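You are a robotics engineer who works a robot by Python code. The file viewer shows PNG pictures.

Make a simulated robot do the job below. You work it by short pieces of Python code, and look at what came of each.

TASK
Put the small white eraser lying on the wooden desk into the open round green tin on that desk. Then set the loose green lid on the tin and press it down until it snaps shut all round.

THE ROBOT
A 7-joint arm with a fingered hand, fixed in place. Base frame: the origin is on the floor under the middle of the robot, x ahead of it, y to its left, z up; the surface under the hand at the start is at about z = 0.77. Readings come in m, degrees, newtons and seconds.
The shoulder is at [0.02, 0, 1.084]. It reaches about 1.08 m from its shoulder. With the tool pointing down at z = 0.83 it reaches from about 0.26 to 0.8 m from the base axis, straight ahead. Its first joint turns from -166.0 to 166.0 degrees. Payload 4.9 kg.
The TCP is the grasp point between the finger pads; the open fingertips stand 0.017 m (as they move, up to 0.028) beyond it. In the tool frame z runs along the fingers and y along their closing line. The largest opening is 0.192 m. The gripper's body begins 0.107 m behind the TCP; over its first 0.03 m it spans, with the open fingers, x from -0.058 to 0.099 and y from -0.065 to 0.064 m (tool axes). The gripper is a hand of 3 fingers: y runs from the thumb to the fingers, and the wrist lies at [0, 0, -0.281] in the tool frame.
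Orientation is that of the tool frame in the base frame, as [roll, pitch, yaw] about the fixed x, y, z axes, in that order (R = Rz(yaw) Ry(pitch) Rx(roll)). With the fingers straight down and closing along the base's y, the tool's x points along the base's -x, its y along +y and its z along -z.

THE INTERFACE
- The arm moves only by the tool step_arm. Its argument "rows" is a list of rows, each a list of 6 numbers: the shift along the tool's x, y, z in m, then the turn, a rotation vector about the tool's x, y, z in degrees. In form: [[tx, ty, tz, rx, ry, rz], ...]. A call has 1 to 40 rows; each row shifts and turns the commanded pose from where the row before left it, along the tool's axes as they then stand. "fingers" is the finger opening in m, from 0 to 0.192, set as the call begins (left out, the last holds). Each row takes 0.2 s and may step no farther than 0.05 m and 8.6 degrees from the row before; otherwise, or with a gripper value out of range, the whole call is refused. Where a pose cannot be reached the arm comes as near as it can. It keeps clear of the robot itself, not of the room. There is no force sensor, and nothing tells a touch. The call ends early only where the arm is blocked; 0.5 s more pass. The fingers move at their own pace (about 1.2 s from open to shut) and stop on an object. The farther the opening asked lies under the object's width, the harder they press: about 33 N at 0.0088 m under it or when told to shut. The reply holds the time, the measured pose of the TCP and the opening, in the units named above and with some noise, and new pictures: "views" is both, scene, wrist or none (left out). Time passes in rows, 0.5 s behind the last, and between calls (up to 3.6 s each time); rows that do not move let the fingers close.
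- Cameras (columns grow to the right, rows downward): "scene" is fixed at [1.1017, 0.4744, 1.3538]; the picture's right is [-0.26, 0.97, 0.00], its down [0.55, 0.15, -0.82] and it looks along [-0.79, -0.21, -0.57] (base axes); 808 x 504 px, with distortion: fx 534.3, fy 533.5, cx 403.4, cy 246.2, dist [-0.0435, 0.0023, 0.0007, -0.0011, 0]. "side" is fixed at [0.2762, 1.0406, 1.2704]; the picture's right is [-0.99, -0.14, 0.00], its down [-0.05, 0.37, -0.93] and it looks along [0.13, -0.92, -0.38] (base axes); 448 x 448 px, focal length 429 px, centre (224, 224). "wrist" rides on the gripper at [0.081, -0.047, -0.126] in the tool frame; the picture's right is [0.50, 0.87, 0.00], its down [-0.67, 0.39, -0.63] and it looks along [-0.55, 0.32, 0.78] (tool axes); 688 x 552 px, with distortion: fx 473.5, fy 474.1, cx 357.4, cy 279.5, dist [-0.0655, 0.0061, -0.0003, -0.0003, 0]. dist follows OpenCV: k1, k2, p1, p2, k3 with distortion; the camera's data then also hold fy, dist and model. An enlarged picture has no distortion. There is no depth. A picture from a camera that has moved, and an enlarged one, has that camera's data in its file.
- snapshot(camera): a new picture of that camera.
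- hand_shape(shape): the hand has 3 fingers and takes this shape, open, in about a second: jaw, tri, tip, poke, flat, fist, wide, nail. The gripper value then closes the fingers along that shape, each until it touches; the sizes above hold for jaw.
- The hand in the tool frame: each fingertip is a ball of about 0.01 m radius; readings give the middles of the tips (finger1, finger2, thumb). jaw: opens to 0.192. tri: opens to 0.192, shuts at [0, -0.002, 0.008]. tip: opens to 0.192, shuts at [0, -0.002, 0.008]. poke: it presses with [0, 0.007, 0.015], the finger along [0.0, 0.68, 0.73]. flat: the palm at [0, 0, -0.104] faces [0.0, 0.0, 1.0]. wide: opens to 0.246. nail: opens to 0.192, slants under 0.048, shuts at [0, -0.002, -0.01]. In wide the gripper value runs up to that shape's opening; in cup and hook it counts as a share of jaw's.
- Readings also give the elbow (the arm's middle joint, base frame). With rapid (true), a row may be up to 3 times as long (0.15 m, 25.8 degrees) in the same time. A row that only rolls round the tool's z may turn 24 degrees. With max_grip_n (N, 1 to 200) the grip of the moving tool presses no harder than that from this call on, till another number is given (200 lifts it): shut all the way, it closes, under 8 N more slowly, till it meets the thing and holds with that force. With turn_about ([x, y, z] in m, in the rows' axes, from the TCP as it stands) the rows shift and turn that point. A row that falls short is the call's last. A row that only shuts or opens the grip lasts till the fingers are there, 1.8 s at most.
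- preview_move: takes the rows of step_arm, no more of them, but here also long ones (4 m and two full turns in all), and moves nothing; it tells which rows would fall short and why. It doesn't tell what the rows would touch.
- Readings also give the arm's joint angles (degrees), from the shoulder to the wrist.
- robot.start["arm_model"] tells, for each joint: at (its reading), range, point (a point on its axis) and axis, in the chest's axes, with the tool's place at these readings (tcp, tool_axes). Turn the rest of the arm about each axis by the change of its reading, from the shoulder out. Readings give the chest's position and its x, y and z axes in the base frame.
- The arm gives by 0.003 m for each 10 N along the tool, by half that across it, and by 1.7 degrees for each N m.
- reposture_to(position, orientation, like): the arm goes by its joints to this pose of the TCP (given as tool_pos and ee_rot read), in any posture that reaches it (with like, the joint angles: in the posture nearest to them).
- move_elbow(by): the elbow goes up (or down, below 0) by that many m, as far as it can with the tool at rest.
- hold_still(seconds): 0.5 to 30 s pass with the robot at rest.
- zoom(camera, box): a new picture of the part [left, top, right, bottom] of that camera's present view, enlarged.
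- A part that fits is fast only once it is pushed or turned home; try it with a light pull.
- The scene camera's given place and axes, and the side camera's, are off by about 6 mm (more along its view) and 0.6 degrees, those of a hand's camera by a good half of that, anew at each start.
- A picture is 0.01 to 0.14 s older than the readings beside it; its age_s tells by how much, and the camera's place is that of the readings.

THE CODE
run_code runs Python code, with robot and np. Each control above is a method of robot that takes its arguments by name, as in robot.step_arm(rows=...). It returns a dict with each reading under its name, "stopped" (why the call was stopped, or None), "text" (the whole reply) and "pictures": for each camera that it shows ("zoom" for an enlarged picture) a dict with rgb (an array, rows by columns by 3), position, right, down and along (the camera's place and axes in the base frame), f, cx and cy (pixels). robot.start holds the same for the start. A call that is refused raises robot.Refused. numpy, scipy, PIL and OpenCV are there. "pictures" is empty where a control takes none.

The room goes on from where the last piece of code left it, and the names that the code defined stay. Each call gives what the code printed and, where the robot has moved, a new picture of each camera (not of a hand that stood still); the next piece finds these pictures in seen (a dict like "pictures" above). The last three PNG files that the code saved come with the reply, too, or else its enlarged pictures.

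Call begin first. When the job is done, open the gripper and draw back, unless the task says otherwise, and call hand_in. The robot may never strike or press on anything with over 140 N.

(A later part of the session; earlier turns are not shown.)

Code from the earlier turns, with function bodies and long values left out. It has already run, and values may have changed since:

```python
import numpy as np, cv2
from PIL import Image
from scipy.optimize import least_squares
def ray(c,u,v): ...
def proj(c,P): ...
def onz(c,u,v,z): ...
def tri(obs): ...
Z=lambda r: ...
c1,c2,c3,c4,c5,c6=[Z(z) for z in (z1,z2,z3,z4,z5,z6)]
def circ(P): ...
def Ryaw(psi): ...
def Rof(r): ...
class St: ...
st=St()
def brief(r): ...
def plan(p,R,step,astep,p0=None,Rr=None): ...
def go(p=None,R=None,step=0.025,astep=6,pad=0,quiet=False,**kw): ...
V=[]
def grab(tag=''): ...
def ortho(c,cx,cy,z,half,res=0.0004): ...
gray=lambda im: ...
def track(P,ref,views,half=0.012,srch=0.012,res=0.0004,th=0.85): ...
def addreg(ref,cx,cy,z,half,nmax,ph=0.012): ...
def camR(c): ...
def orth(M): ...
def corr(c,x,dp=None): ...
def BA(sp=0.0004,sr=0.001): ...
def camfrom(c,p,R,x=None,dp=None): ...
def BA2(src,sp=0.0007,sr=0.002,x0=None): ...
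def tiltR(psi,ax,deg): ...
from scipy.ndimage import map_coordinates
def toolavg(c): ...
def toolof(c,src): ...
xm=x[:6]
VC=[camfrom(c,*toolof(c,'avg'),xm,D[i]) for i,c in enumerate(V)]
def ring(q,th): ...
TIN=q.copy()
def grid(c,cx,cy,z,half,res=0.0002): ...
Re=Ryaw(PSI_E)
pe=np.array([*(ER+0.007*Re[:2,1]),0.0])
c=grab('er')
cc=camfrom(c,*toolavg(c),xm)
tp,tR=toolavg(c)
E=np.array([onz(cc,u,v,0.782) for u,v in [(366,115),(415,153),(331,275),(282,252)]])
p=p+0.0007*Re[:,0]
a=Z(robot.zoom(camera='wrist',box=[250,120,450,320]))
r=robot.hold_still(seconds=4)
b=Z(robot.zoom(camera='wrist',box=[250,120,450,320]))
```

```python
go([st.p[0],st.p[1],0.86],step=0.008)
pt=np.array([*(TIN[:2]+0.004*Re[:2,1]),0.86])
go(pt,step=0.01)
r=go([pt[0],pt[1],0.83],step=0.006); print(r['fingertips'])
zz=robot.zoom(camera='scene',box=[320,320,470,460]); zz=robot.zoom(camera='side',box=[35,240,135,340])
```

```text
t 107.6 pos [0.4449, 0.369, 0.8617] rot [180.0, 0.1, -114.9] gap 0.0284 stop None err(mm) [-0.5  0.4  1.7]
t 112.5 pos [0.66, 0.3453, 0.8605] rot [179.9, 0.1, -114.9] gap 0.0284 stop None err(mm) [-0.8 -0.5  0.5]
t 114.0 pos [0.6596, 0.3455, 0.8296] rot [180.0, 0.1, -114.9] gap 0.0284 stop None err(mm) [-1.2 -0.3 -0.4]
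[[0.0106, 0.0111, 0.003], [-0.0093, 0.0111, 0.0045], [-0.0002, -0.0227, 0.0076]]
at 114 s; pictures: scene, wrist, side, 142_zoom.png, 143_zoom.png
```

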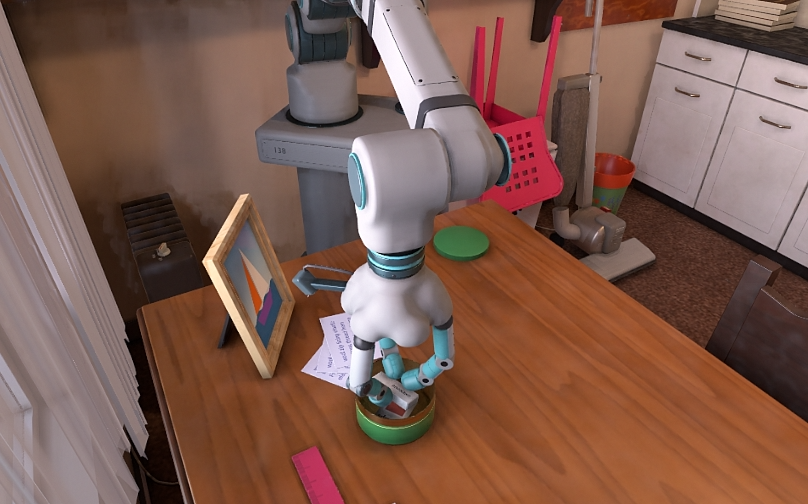

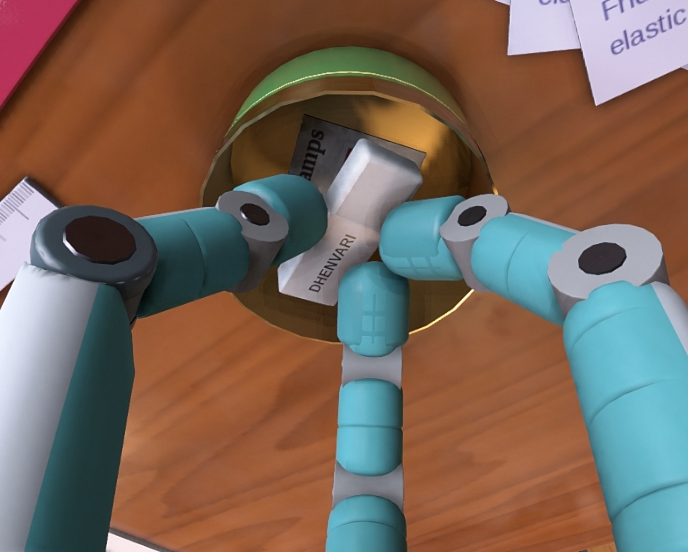

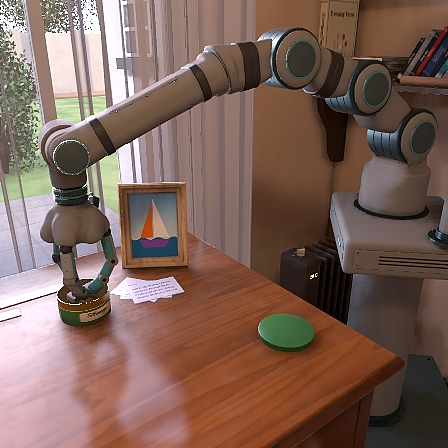

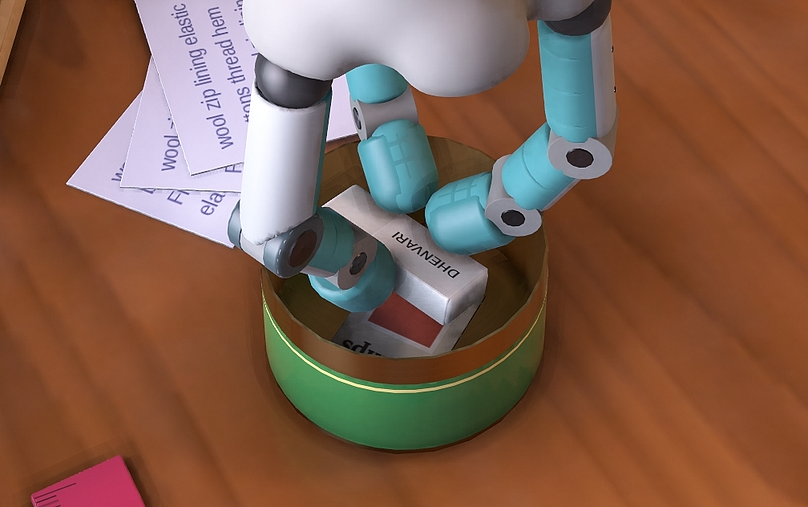

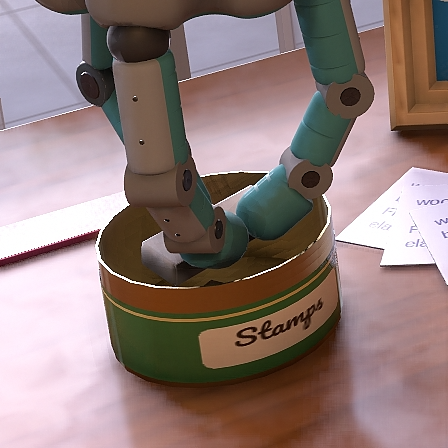

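```python
pt=np.array([*(TIN[:2]+0.0015*Re[:2,1]),0.813])
r=go(pt,step=0.004); print(r['fingertips'])
zz=robot.zoom(camera='scene',box=[320,320,470,460]); zz=robot.zoom(camera='side',box=[35,240,135,340])
```

```text
t 115.5 pos [0.6622, 0.3463, 0.8132] rot [179.9, 0.1, -115.0] gap 0.0283 stop None err(mm) [-0.8  1.5  0.2]
[[0.0106, 0.0111, 0.003], [-0.0093, 0.0111, 0.0045], [-0.0002, -0.0227, 0.0076]]
at 115 s; pictures: scene, wrist, side, 146_zoom.png, 147_zoom.png
```

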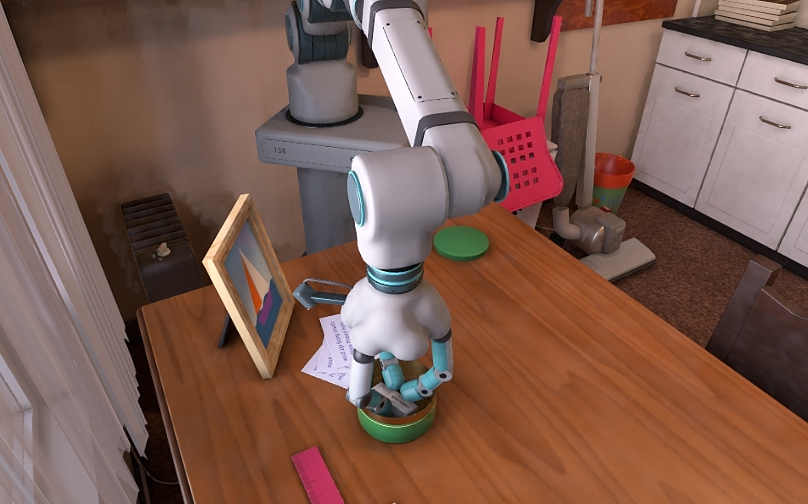

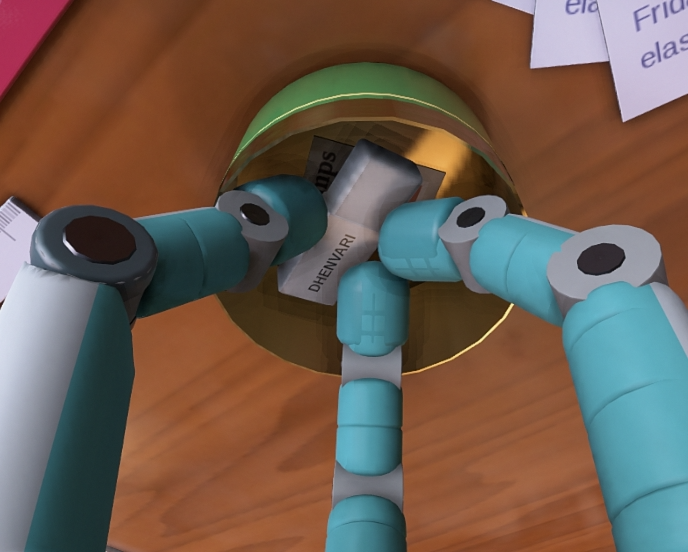

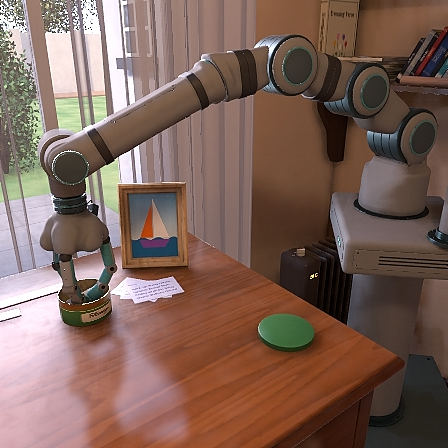

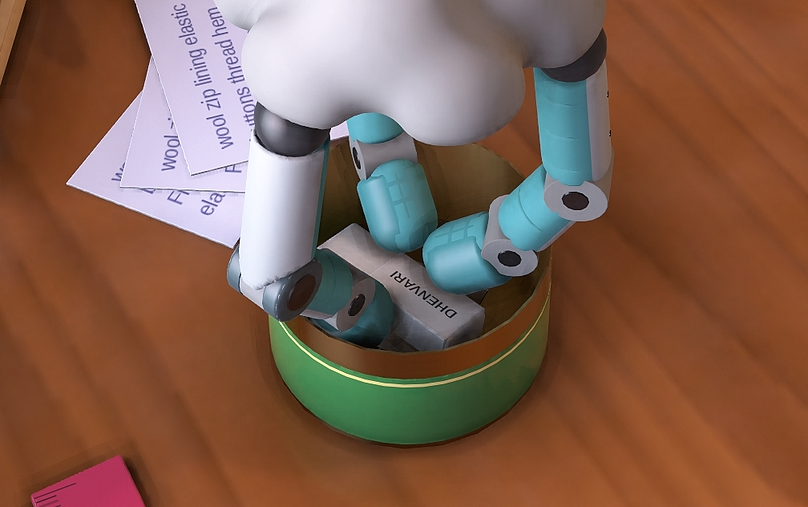

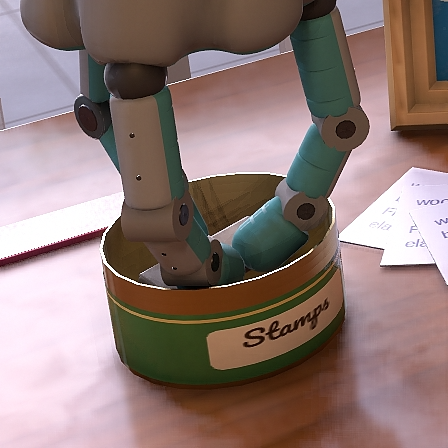

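```python
pt=np.array([*(TIN[:2]+0.0025*Re[:2,1]),0.819])
r=go(pt,step=0.003)
r=go(fingers=0.034,pad=4); print(r['fingertips'])
zz=robot.zoom(camera='scene',box=[320,320,470,460]); zz=robot.zoom(camera='side',box=[35,240,135,340])
```

```text
t 116.3 pos [0.6626, 0.3449, 0.8189] rot [180.0, 0.1, -114.9] gap 0.0283 stop None err(mm) [ 0.5 -0.3 -0.1]
t 118.2 pos [0.6635, 0.3441, 0.8219] rot [179.9, 0.2, -114.9] gap 0.0343 stop None err(mm) [ 1.4 -1.1  2.9]
[[0.0234, 0.0135, 0.0075], [-0.0228, 0.0129, 0.0077], [0.0003, -0.0272, 0.0083]]
at 118 s; pictures: scene, wrist, side, 151_zoom.png, 152_zoom.png
```

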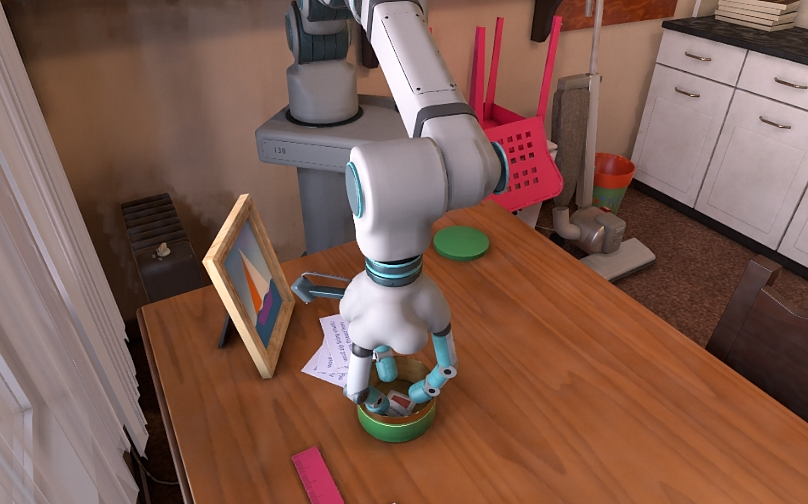

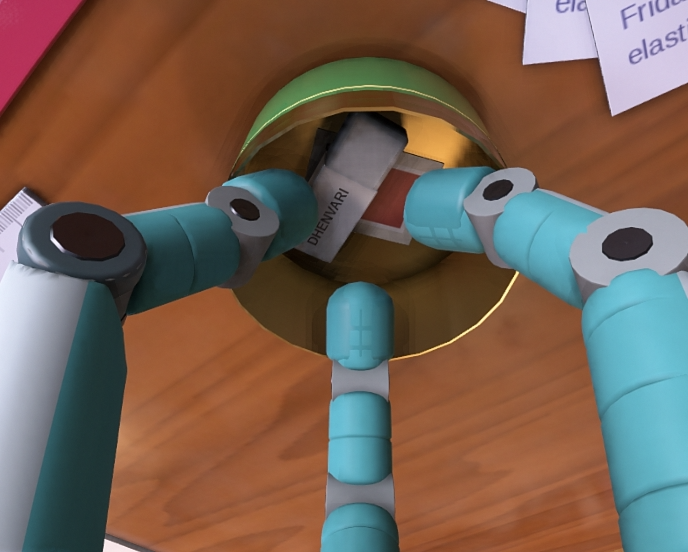

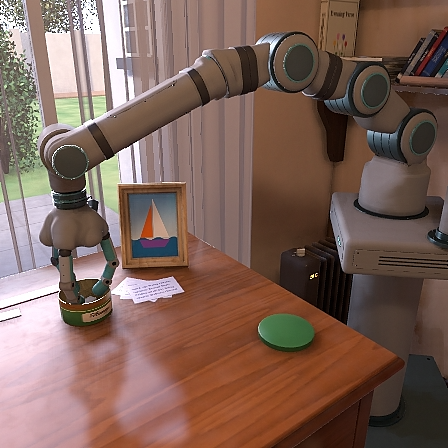

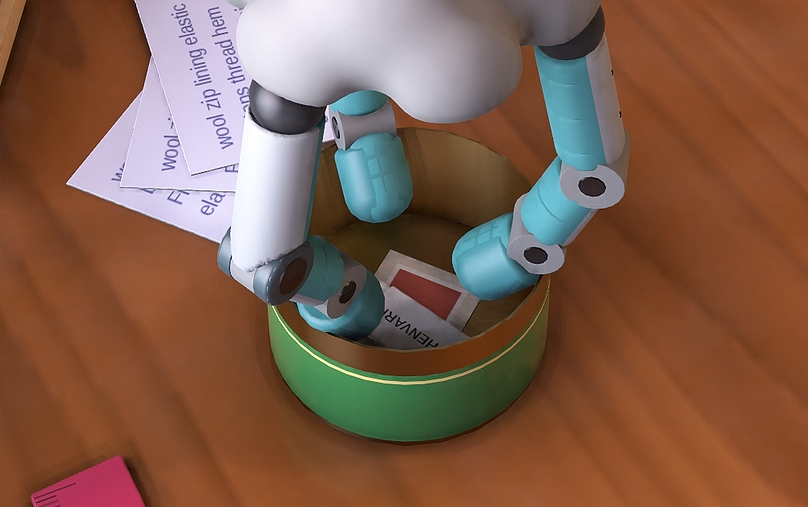

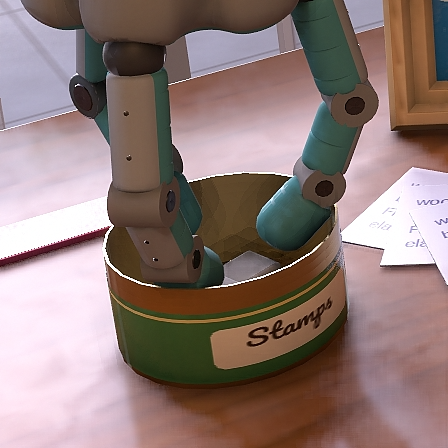

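```python
r=go(fingers=0.02,pad=2)
go([st.p[0],st.p[1],0.87],step=0.008)
n0=len(V)
go([0.62,0.33,0.90],40,fingers=0.15); grab('tin2')
go([0.60,0.33,0.89],0,fingers=0.19); grab('tin2')
go([0.61,0.34,0.89],-40); grab('tin2')
go([0.62,0.36,0.89],-80); grab('tin2')
def fitrim(cams,q,ws=(0.006,0.003,0.002),fixr=False):
    q=np.array(q,float); th=np.radians(np.arange(0,360,3))
    for w in ws:
        O=[]
        for i,c in enumerate(cams):
            g=gray(c['rgb']); dr=np.linspace(-w,w,41); H,W=g.shape
            for t in th:
                P=np.stack([q[0]+(q[3]+dr)*np.cos(t),q[1]+(q[3]+dr)*np.sin(t),np.full(41,q[2])],1); uv=proj(c,P)
                if (uv<3).any() or (uv[:,0]>W-4).any() or (uv[:,1]>H-4).any(): continue
                v=map_coordinates(g,uv.T[::-1],order=3,prefilter=False); k=v.argmax()
                if 5<k<35 and v[k]-max(v[:3].mean(),v[-3:].mean())>30: O.append((i,uv[k]))
        rays=[ray(cams[i],*uv) for i,uv in O]; Oo=np.array([a for a,b in rays]); Dd=np.array([b for a,b in rays])
        def f(y):
            qq=np.r_[y[:2],q[2:]] if fixr else y
            P=Oo+Dd*((qq[2]-Oo[:,2])/Dd[:,2])[:,None]; return np.linalg.norm(P[:,:2]-qq[:2],axis=1)-qq[3]
        r=least_squares(f,q[:2] if fixr else q,loss='soft_l1',f_scale=0.0003); q=np.r_[r.x,q[2:]] if fixr else r.x
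    return q,len(O),float(np.median(np.abs(r.fun)))
def cam(c): return camfrom(c,*toolavg(c),xm)
q0=TIN+[-0.003,0.001,0,0]
for c in V[n0:]: print(fitrim([cam(c)],q0,fixr=True))
print(fitrim([cam(c) for c in V[n0:]],q0))
TIN2=fitrim([cam(c) for c in V[n0:]],q0,fixr=True)[0]; print(TIN2)
```

```text
t 119.4 pos [0.6623, 0.3445, 0.8193] rot [180.0, 0.1, -114.9] gap 0.02 stop None err(mm) [ 0.2 -0.7  0.3]
t 121.1 pos [0.6622, 0.3449, 0.8698] rot [180.0, 0.2, -114.9] gap 0.0201 stop None err(mm) [ 0.1 -0.3 -0.2]
t 122.6 pos [0.6196, 0.3319, 0.8988] rot [179.8, 0.0, -140.1] gap 0.148 stop None err(mm) [-0.4  1.9 -1.2]
t 124.8 pos [0.6003, 0.3302, 0.8906] rot [-179.8, -0.1, 179.8] gap 0.1891 stop None err(mm) [0.3 0.2 0.6]
t 127.3 pos [0.6107, 0.3403, 0.8898] rot [-179.8, -0.2, 139.6] gap 0.1891 stop None err(mm) [ 0.7  0.3 -0.2]
t 129.6 pos [0.6203, 0.3616, 0.8917] rot [179.9, 0.1, 99.6] gap 0.1891 stop None err(mm) [0.3 1.6 1.7]
(array([0.6604, 0.3446, 0.8204, 0.0494]), 52, 9.802335072497947e-05)
(array([0.6606, 0.3448, 0.8204, 0.0494]), 73, 9.903249758287658e-05)
(array([0.6602, 0.3455, 0.8204, 0.0494]), 115, 0.00017720704359559802)
(array([0.6605, 0.3444, 0.8204, 0.0494]), 118, 0.00010166482096632054)
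(array([0.6603, 0.3448, 0.8207, 0.0493]), 351, 0.00020702780700916634)
[0.6605 0.3448 0.8204 0.0494]
at 130 s; pictures: scene, wrist, side
```

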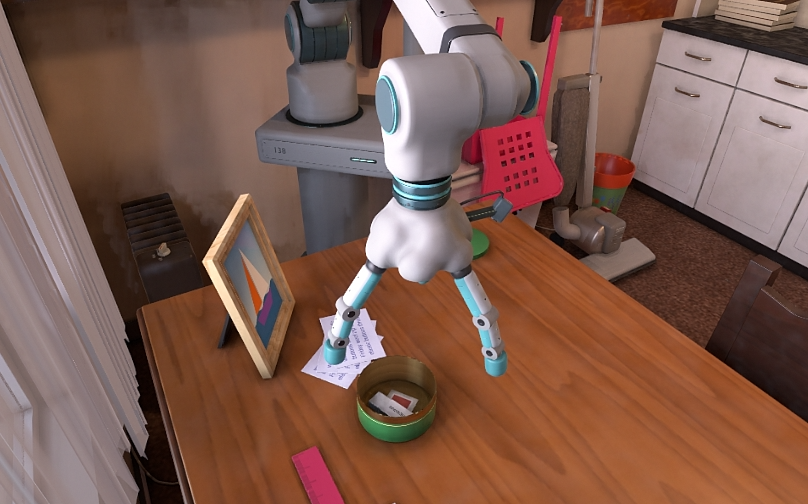

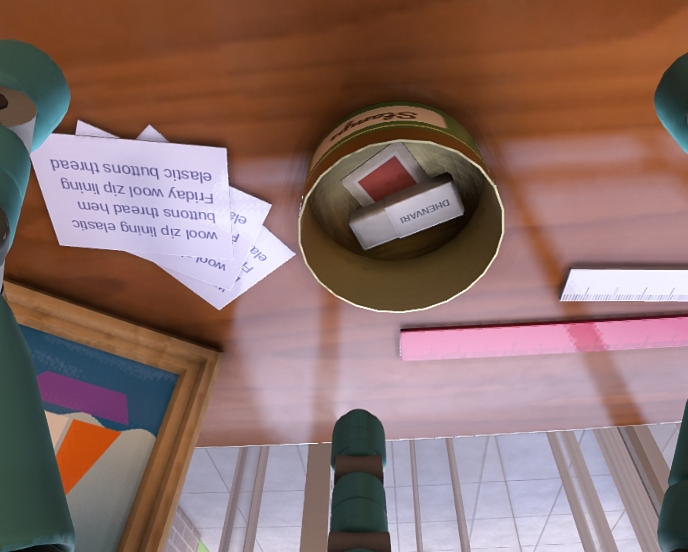

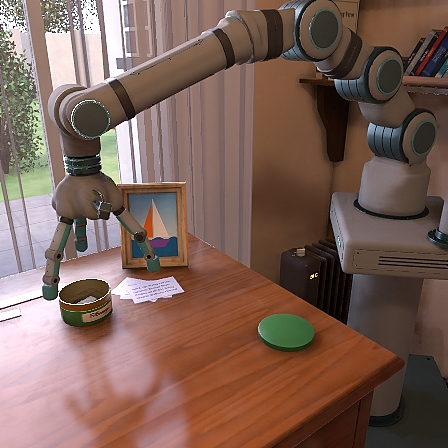

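```python
go([0.45,0.37,0.92],-60,step=0.03)
BS=[335,335,455,455]; BD=[45,262,125,342]
ref_scene=Z(robot.zoom(camera='scene',box=BS)); ref_side=Z(robot.zoom(camera='side',box=BD))
n1=len(V)
go([0.262,0.385,0.87],-60,fingers=0.16); grab('lid')
go([0.25,0.36,0.86],0); grab('lid')
go([0.258,0.35,0.87],60); grab('lid')
Image.fromarray(np.hstack([v['rgb'] for v in V[n1:]])).resize((1548,414)).save('lidv.png')
Image.fromarray(ref_scene['rgb']).save('rs.png');Image.fromarray(ref_side['rgb']).save('rd.png')
```

```text
t 131.8 pos [0.4474, 0.3677, 0.9222] rot [179.9, 0.1, 120.2] gap 0.1891 stop None err(mm) [-2.6 -2.3  2.2]
t 133.9 pos [0.2636, 0.3873, 0.8728] rot [179.7, 0.1, 120.1] gap 0.1607 stop None err(mm) [1.6 2.3 2.8]
t 136.8 pos [0.2501, 0.3604, 0.8609] rot [179.8, 0.0, -180.0] gap 0.1607 stop None err(mm) [0.1 0.4 0.9]
t 139.6 pos [0.2586, 0.3517, 0.8704] rot [180.0, 0.0, -119.7] gap 0.1607 stop None err(mm) [0.6 1.7 0.4]
at 140 s; pictures: scene, wrist, side, lidv.png, rs.png, rd.png
```

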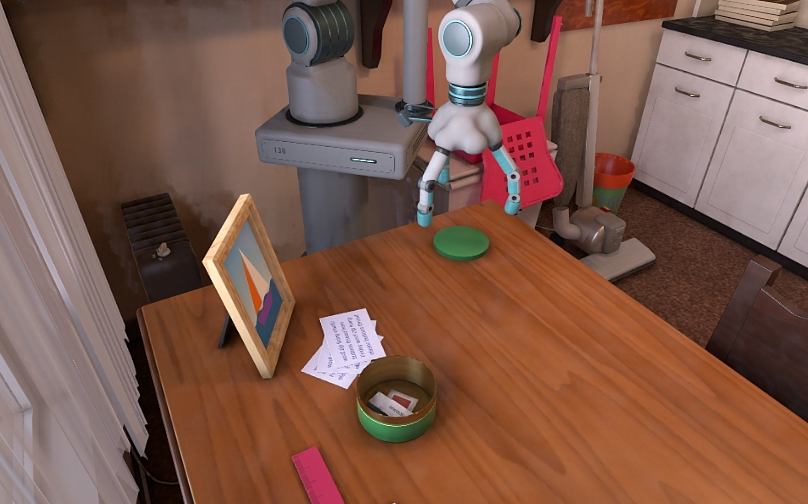

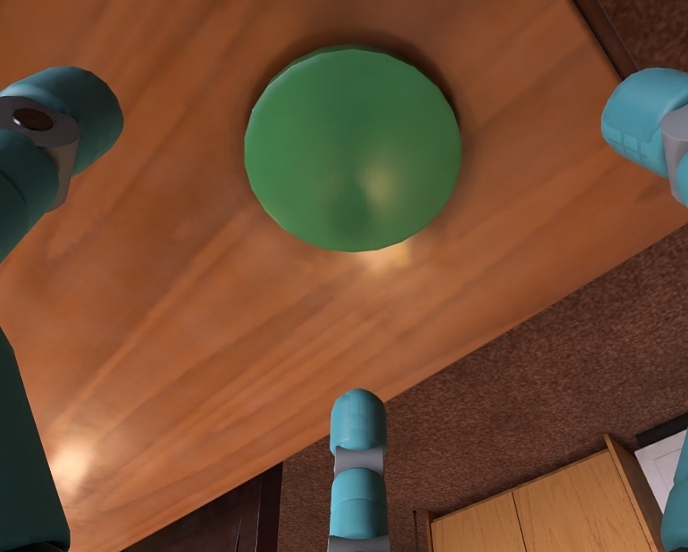

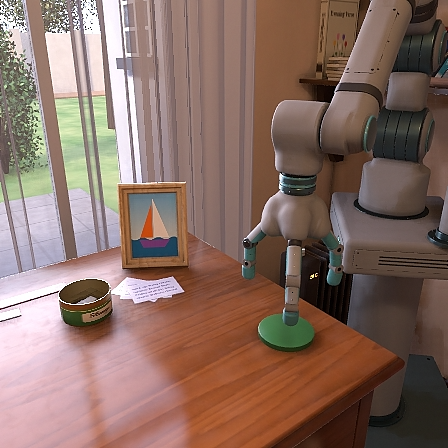

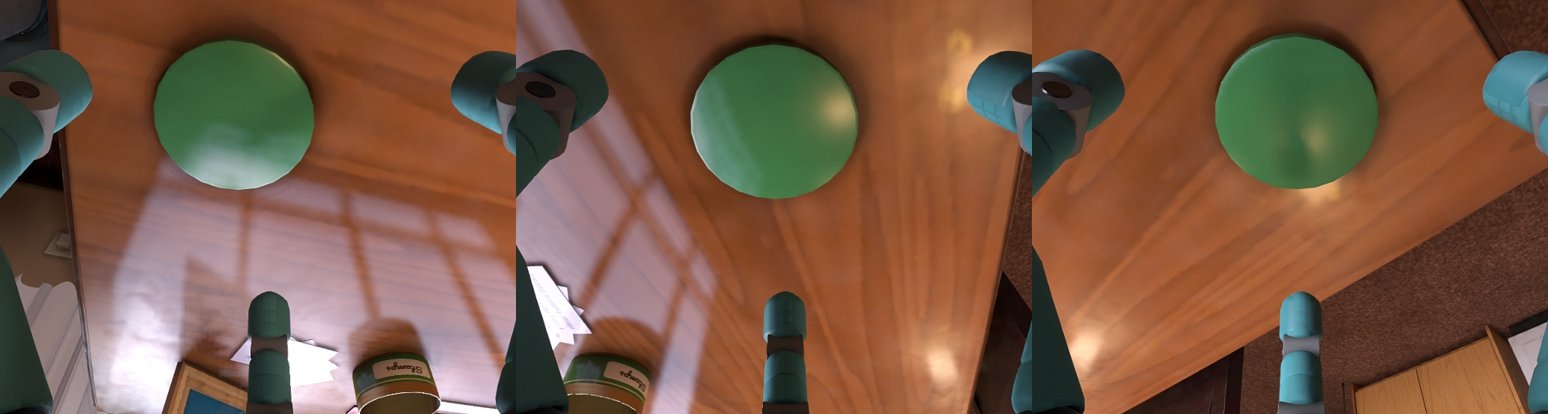

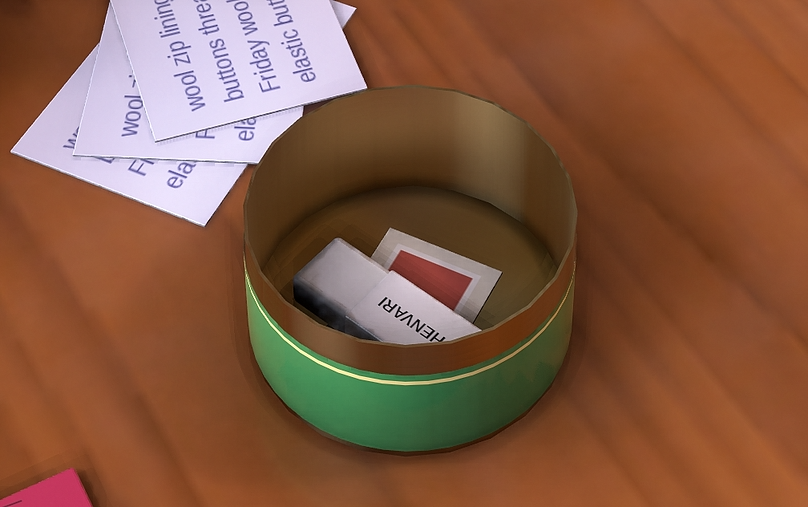

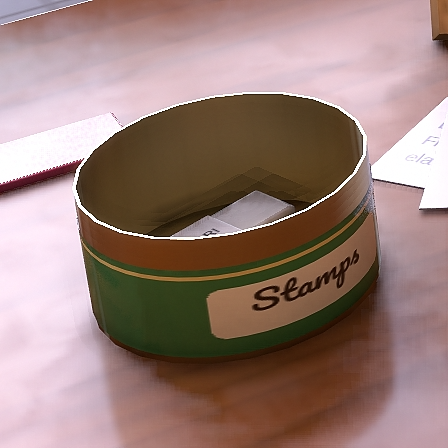

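```python
def greenness(im):
    im=im.astype(np.float32); s=im.sum(2)+15
    return (im[...,1]-im[...,0])/s, (im[...,1]-im[...,2])/s
def lid_edges(c,P,rad=0.052,w=0.006,H=0.011,n=180,up=np.array([0,0,1.]),bg='wood'):
    # search along image radial lines from the centre for green->not green edge
    g,gb=greenness(cv2.GaussianBlur(c['rgb'],(0,0),0.7)); Hh,W=g.shape
    th=np.radians(np.arange(0,360,3)); e1=np.cross(up,[0,1,0]);e1/=np.linalg.norm(e1);e2=np.cross(up,e1)
    ringp=lambda z,r:P+up*z+r*(np.outer(np.cos(th),e1)+np.outer(np.sin(th),e2))
    hull=cv2.convexHull(np.vstack([proj(c,ringp(0,rad)),proj(c,ringp(-H,rad))]).astype(np.float32))[:,0]
    cen=hull.mean(0); sc=c['f']/((P-c['position'])@c['along']); out=[]
    for k in range(len(hull)):
        d=hull[k]-cen; d/=np.linalg.norm(d); s=np.linspace(-w*sc,w*sc,61); uv=hull[k]+np.outer(s,d)
        if (uv<2).any() or (uv[:,0]>W-3).any() or (uv[:,1]>Hh-3).any(): continue
        v=map_coordinates(g,uv.T[::-1],order=1); vb=map_coordinates(gb,uv.T[::-1],order=1)
        if v[:6].mean()<0.02 or v[-6:].mean()>-0.02: continue
        if vb[:6].mean()<0.03: continue
        mid=(v[:6].mean()+v[-6:].mean())/2; j=np.where((v[:-1]>=mid)&(v[1:]<mid))[0]
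        if len(j)==0: continue
        j=j[-1]
        if vb[max(j-6,0)]<0.03: continue
        t=(v[j]-mid)/(v[j]-v[j+1]); out.append(uv[j]+t*(uv[j+1]-uv[j]))
    return np.array(out)
def cylres(Oo,Dd,P,rad,H,up=np.array([0,0,1.])):
    o=Oo-P; oz=o@up; dz=Dd@up; oh=o-np.outer(oz,up); dh=Dd-np.outer(dz,up)
    t=-(oh*dh).sum(1)/(dh*dh).sum(1); t1=(0-oz)/dz; t2=(-H-oz)/dz
    t=np.clip(t,np.minimum(t1,t2),np.maximum(t1,t2))
    return np.linalg.norm(oh+dh*t[:,None],axis=1)-rad
def rays_of(cs,Es):
    rr=[ray(c,*uv) for c,E in zip(cs,Es) for uv in E]; return np.array([a for a,b in rr]),np.array([b for a,b in rr])
cs=[cam(c) for c in V[n1:]]+[VC[0],VC[6],VC[7]]
Es=[lid_edges(c,np.array([0.257,0.362,0.783])) for c in cs]; print([len(e) for e in Es])
Oo,Dd=rays_of(cs,Es)
r=least_squares(lambda y:cylres(Oo,Dd,y[:3],y[3],y[2]-0.771),[0.257,0.362,0.783,0.052],loss='soft_l1',f_scale=0.0003); print(r.x,np.median(np.abs(r.fun)))
LID=r.x.copy()
for c,E in zip(cs,Es):
    Oo,Dd=rays_of([c],[E]); r=least_squares(lambda y:cylres(Oo,Dd,np.r_[y[:2],LID[2]],y[2],LID[2]-0.771),LID[[0,1,3]],loss='soft_l1',f_scale=0.0003); print(r.x,np.median(np.abs(r.fun)))
# height from the side zoom
print(tri([(c6,245,321),(c2,400,205)]))
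a=onz(c6,245,346,0.771); o,d=ray(c6,245,321); t=((a-o)[:2]@d[:2])/(d[:2]@d[:2]); print('lid h side',(o+t*d)[2]-0.771)
a=onz(c2,400,221,0.771); o,d=ray(c2,400,205); t=((a-o)[:2]@d[:2])/(d[:2]@d[:2]); print('lid h scene',(o+t*d)[2]-0.771)
for v in (345,374,383,452):
    a=onz(ref_scene,410,345,0.8204); o,d=ray(ref_scene,410,v); t=((a-o)[:2]@d[:2])/(d[:2]@d[:2]); print('tin front',v,(o+t*d)[2])
```

```text
[64, 69, 122, 69, 103, 91]
[0.2614 0.3601 0.7808 0.0517] 0.0003238882116499281
[0.2609 0.3605 0.0516] 0.00012431307057277768
[0.2628 0.3597 0.0513] 0.0002706524935531668
[0.2611 0.3598 0.0518] 0.00019238007833402224
[0.2611 0.36   0.0521] 0.00012975201819519222
[0.2612 0.3603 0.0518] 0.00018382627019104814
[0.2613 0.36   0.0517] 0.00027520888252961784
(array([0.2514, 0.3601, 0.74  ]), [0.0019, 0.0019])
lid h side 0.009640552165517957
lid h scene 0.010028805681792763
tin front 345 0.8203999999999999
tin front 374 0.8072039606015539
tin front 383 0.8030452556250366
tin front 452 0.7701197071819804
at 140 s; pictures: none, as the robot has not moved
```

```python
LID=np.array([0.2612,0.3601,0.781,0.0518])
go([LID[0],LID[1],0.85],0,fingers=0.122)
go([LID[0],LID[1],0.796],step=0.012,pad=2)
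for z in (0.792,0.790,0.789,0.788):
    r=go([LID[0],LID[1],z],quiet=True); print(round(z,4),r['tool_pos'],r['ee_rot'],r['finger_gap'],r['fingertips'])
c=grab('lidpre'); cc=cam(c); E=lid_edges(cc,LID[:3]); Oo,Dd=rays_of([cc],[E])
r=least_squares(lambda y:cylres(Oo,Dd,y[:3],0.0518,0.010),LID[:3],loss='soft_l1',f_scale=0.0003); tp,tR=toolavg(c); print(len(E),r.x,(r.x-tp)@tR,np.median(np.abs(r.fun)))
zz=robot.zoom(camera='side',box=[235,285,335,365])
```

```text
t 142.3 pos [0.2614, 0.3608, 0.8484] rot [-179.8, 0.0, -179.8] gap 0.1213 stop None err(mm) [ 0.2  0.7 -1.6]
t 143.8 pos [0.2615, 0.3627, 0.7971] rot [-179.9, -0.1, -179.7] gap 0.1213 stop None err(mm) [0.3 2.6 1.1]
0.792 [0.2617, 0.3614, 0.7926] [-179.9, -0.1, -179.7] 0.1213 [[0.0608, 0.0347, 0.0079], [-0.0607, 0.0351, 0.0087], [-0.0002, -0.0705, 0.0071]]
0.79 [0.2605, 0.3618, 0.7915] [-179.9, -0.1, -179.7] 0.1213 [[0.0608, 0.0347, 0.0079], [-0.0607, 0.0351, 0.0087], [-0.0002, -0.0705, 0.0071]]
0.789 [0.2617, 0.3611, 0.7891] [-179.9, -0.1, -179.7] 0.1213 [[0.0608, 0.0347, 0.0079], [-0.0607, 0.0351, 0.0087], [-0.0002, -0.0705, 0.0071]]
0.788 [0.2629, 0.362, 0.7892] [-180.0, 0.0, -179.7] 0.121 [[0.0608, 0.0347, 0.0079], [-0.0604, 0.0349, 0.0081], [-0.0002, -0.0705, 0.0071]]
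89 [0.2636 0.3615 0.7785] [-0.0014  0.0003  0.0104] 0.000373660860501529
at 147 s; pictures: scene, wrist, side, 190_zoom.png
```

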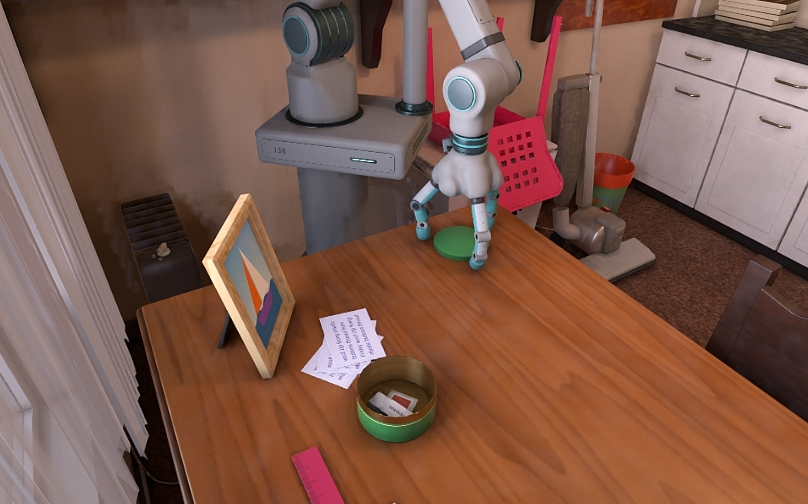

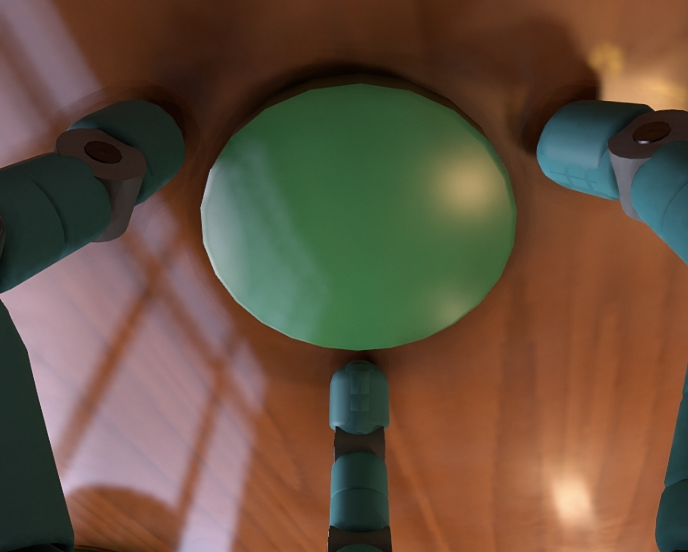

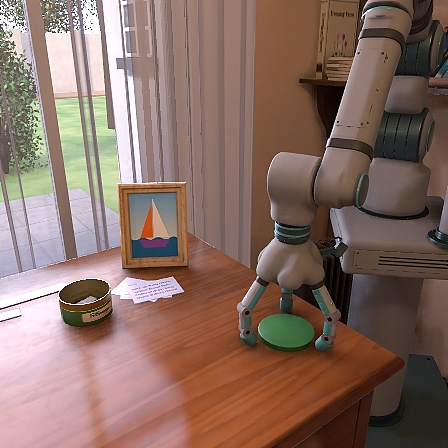

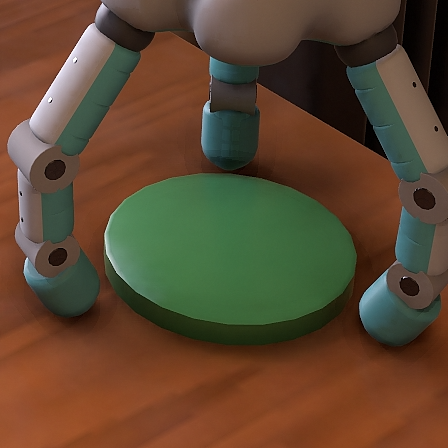

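```python
r=go(fingers=0.09,max_grip_n=6,pad=8); print(r['fingertips'])
a=Z(robot.zoom(camera='side',box=[235,285,335,365]))
r=go([LID[0],LID[1],0.798],step=0.003,pad=2); print(r['fingertips'])
zz=robot.zoom(camera='side',box=[235,285,335,365]); zz=robot.zoom(camera='scene',box=[405,195,515,280])
```

```text
t 149.0 pos [0.2628, 0.3618, 0.7891] rot [-179.9, 0.2, 179.8] gap 0.099 stop None err(mm) [1.6 1.7 1.1]
[[0.0509, 0.0304, 0.0067], [-0.0521, 0.0303, 0.0073], [-0.0002, -0.0588, 0.008]]
t 150.7 pos [0.2624, 0.3616, 0.797] rot [-179.9, 0.1, 179.8] gap 0.0918 stop None err(mm) [ 1.2  1.5 -1. ]
[[0.0477, 0.0278, 0.0081], [-0.0482, 0.0288, 0.008], [0.0, -0.0567, 0.0083]]
at 151 s; pictures: scene, wrist, side, 193_zoom.png, 195_zoom.png, 196_zoom.png
```

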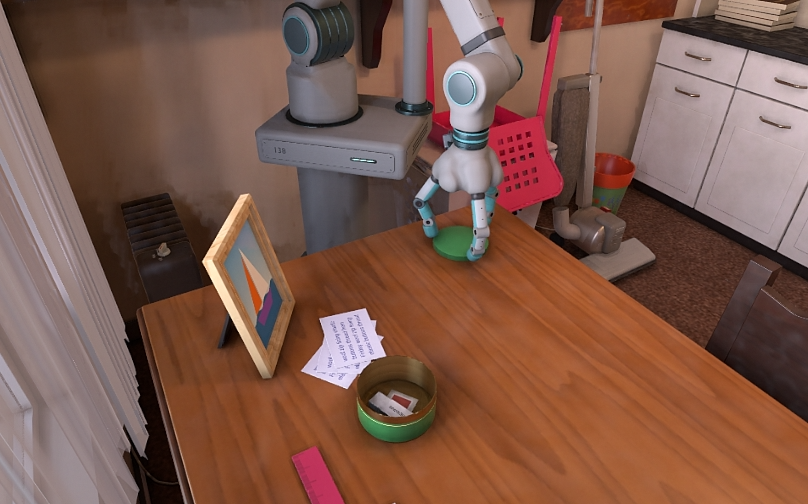

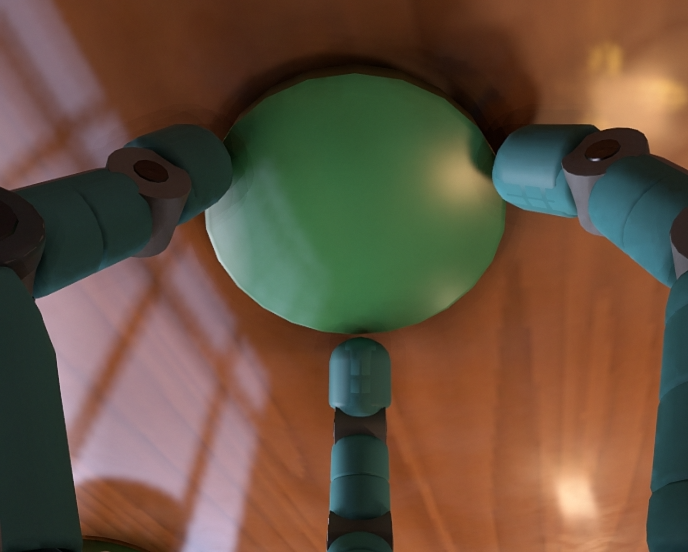

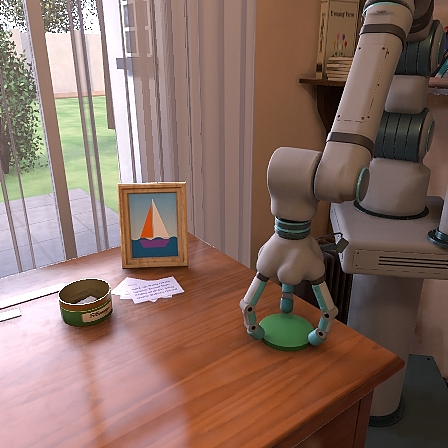

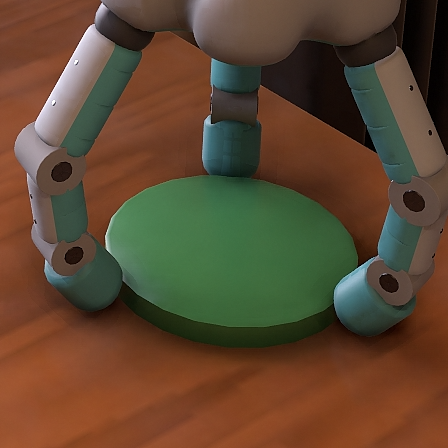

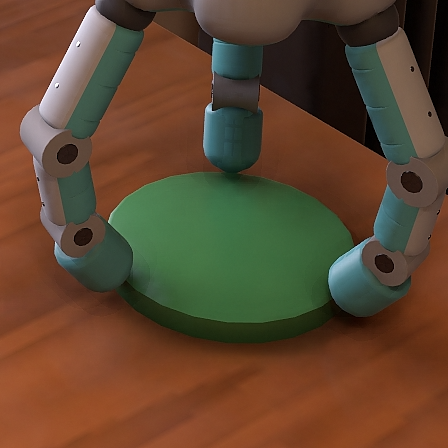

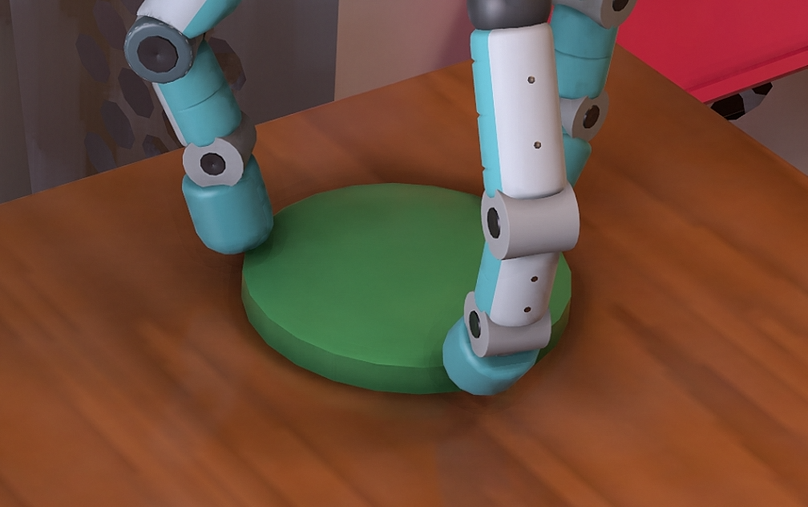

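```python
r=go(fingers=0.116,pad=2)
r=go([LID[0],LID[1],0.7885],step=0.003,pad=2); print(r['fingertips'])
c=grab('lidpre'); cc=cam(c); tp,tR=toolavg(c)
zw=Z(robot.zoom(camera='wrist',box=[140,40,580,400]))
zs=Z(robot.zoom(camera='side',box=[238,305,288,355]))
zc=Z(robot.zoom(camera='scene',box=[410,215,500,275]))
```

```text
t 151.8 pos [0.2624, 0.3617, 0.7971] rot [-179.9, 0.1, 179.8] gap 0.1151 stop None err(mm) [ 1.2  1.6 -0.9]
t 153.5 pos [0.261, 0.3597, 0.7891] rot [180.0, 0.1, 179.9] gap 0.1152 stop None err(mm) [-0.2 -0.4  0.6]
[[0.0588, 0.0329, 0.008], [-0.0583, 0.034, 0.0083], [0.0001, -0.0677, 0.0079]]
at 154 s; pictures: scene, wrist, side, 202_zoom.png, 203_zoom.png, 204_zoom.png
```

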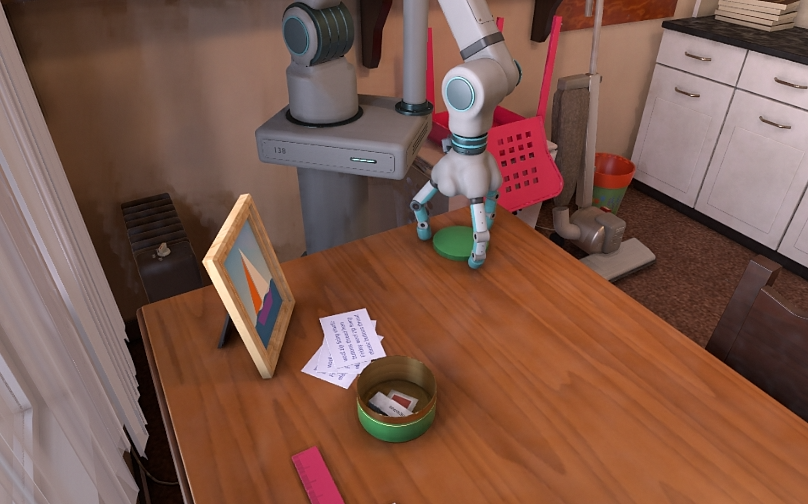

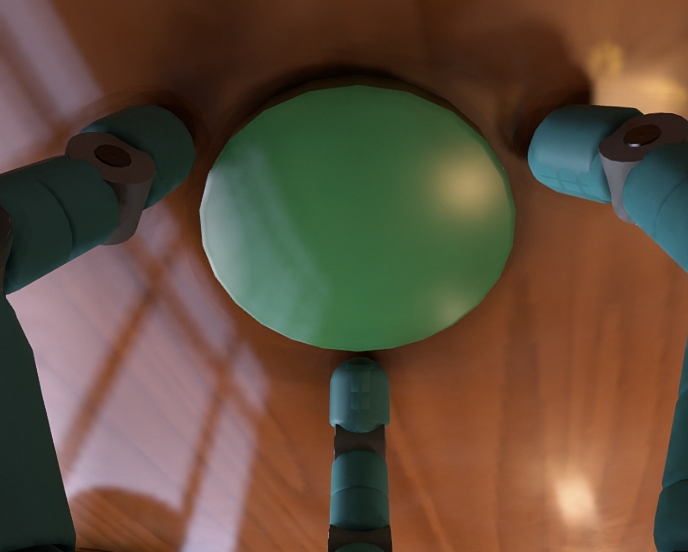

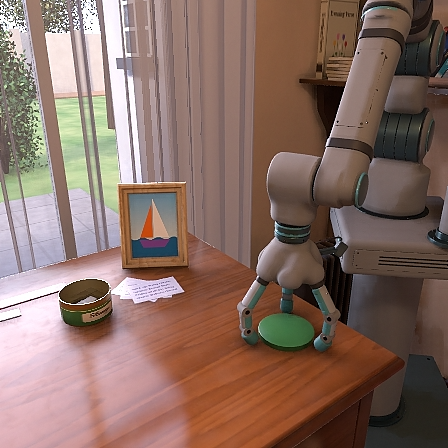

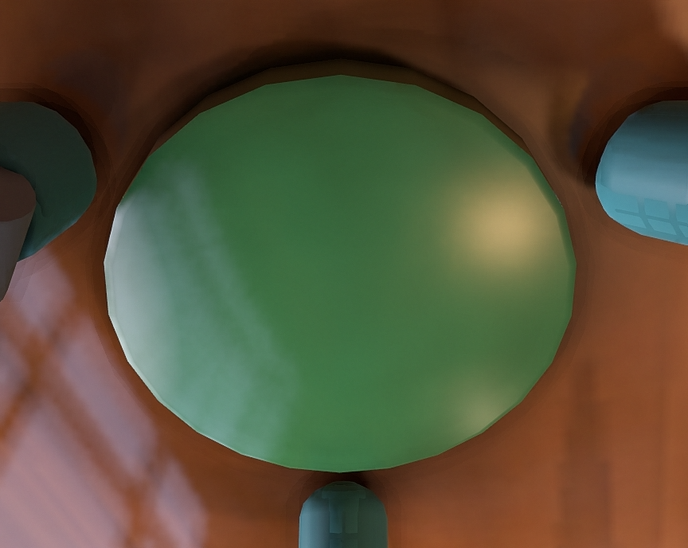

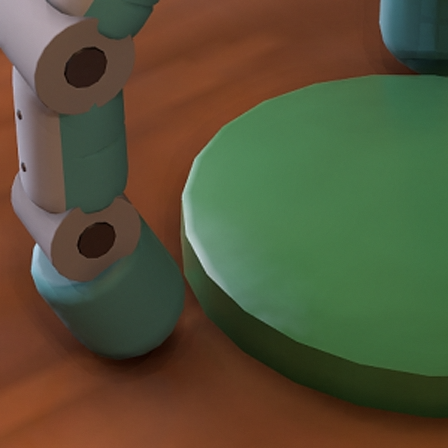

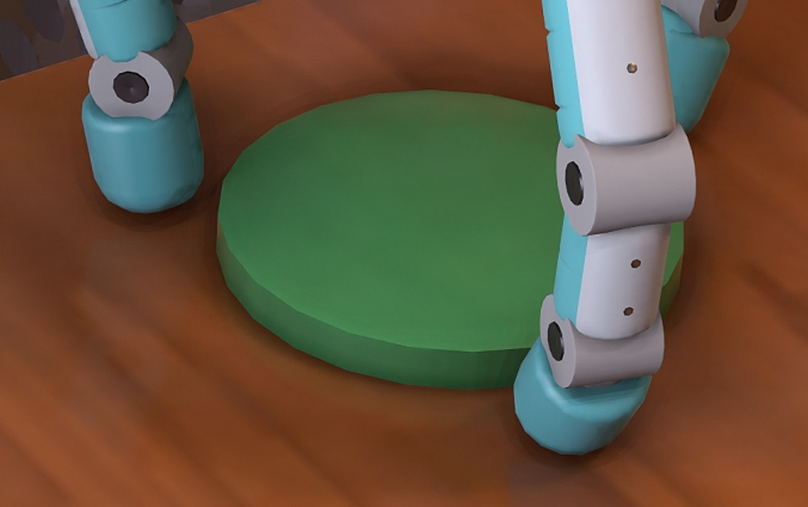

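```python
def toolcam(c): return camfrom(c,np.zeros(3),np.eye(3),xm)
tc=toolcam(zw)
pts=[(341,75),(412,84),(529,153),(563,207),(577,265),(570,320),(546,369),(512,409),(391,468),(336,472),(281,467),(196,432),(159,400),(129,360),(108,315),(104,263),(117,205),(150,152),(206,108),(272,83)]
for z in (0.006,0.007,0.008,0.009,0.010):
    print(z,circ([onz(tc,u,v,z) for u,v in pts]))
for z in (0.017,0.018,0.019,0.02): print(z,[np.linalg.norm(onz(tc,u,v,z)[:2]-[0,0]).round(4) for u,v in [(343,60),(280,67),(405,68)]])
for g in (0.108,0.104,0.100):
    r=go(fingers=g,max_grip_n=15,pad=4); print(r['fingertips'])
zs=Z(robot.zoom(camera='side',box=[238,305,288,355]))
zc=Z(robot.zoom(camera='scene',box=[410,215,500,275]))
```

```text
0.006 (array([ 0.0015, -0.002 ,  0.0511]), np.float64(0.00021499102371244877))
0.007 (array([ 0.0009, -0.0017,  0.0516]), np.float64(0.00021667914217767418))
0.008 (array([ 0.0003, -0.0013,  0.052 ]), np.float64(0.00021836726064290132))
0.009 (array([-0.0003, -0.001 ,  0.0524]), np.float64(0.00022005537910812362))
0.01 (array([-0.0009, -0.0006,  0.0528]), np.float64(0.00022174349757335366))
0.017 [np.float64(0.0528), np.float64(0.053), np.float64(0.0526)]
0.018 [np.float64(0.0525), np.float64(0.0527), np.float64(0.0524)]
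0.019 [np.float64(0.0523), np.float64(0.0525), np.float64(0.0521)]
0.02 [np.float64(0.052), np.float64(0.0522), np.float64(0.0518)]
t 155.7 pos [0.2611, 0.3599, 0.7893] rot [-179.9, -0.1, 179.9] gap 0.1097 stop None err(mm) [-0.1 -0.2  0.8]
[[0.0568, 0.0335, 0.0083], [-0.0567, 0.0336, 0.0078], [0.0001, -0.0638, 0.0079]]
t 157.0 pos [0.2611, 0.3598, 0.7891] rot [-179.9, 0.0, 179.9] gap 0.1046 stop None err(mm) [-0.1 -0.3  0.6]
[[0.0541, 0.031, 0.008], [-0.054, 0.0314, 0.0085], [0.0002, -0.062, 0.0078]]
t 158.7 pos [0.2611, 0.36, 0.7891] rot [-179.9, 0.0, 179.9] gap 0.1006 stop None err(mm) [-0.1 -0.1  0.6]
[[0.0528, 0.0292, 0.0092], [-0.0519, 0.0296, 0.0076], [-0.0002, -0.0598, 0.0069]]
at 159 s; pictures: scene, wrist, side, 209_zoom.png, 210_zoom.png
```

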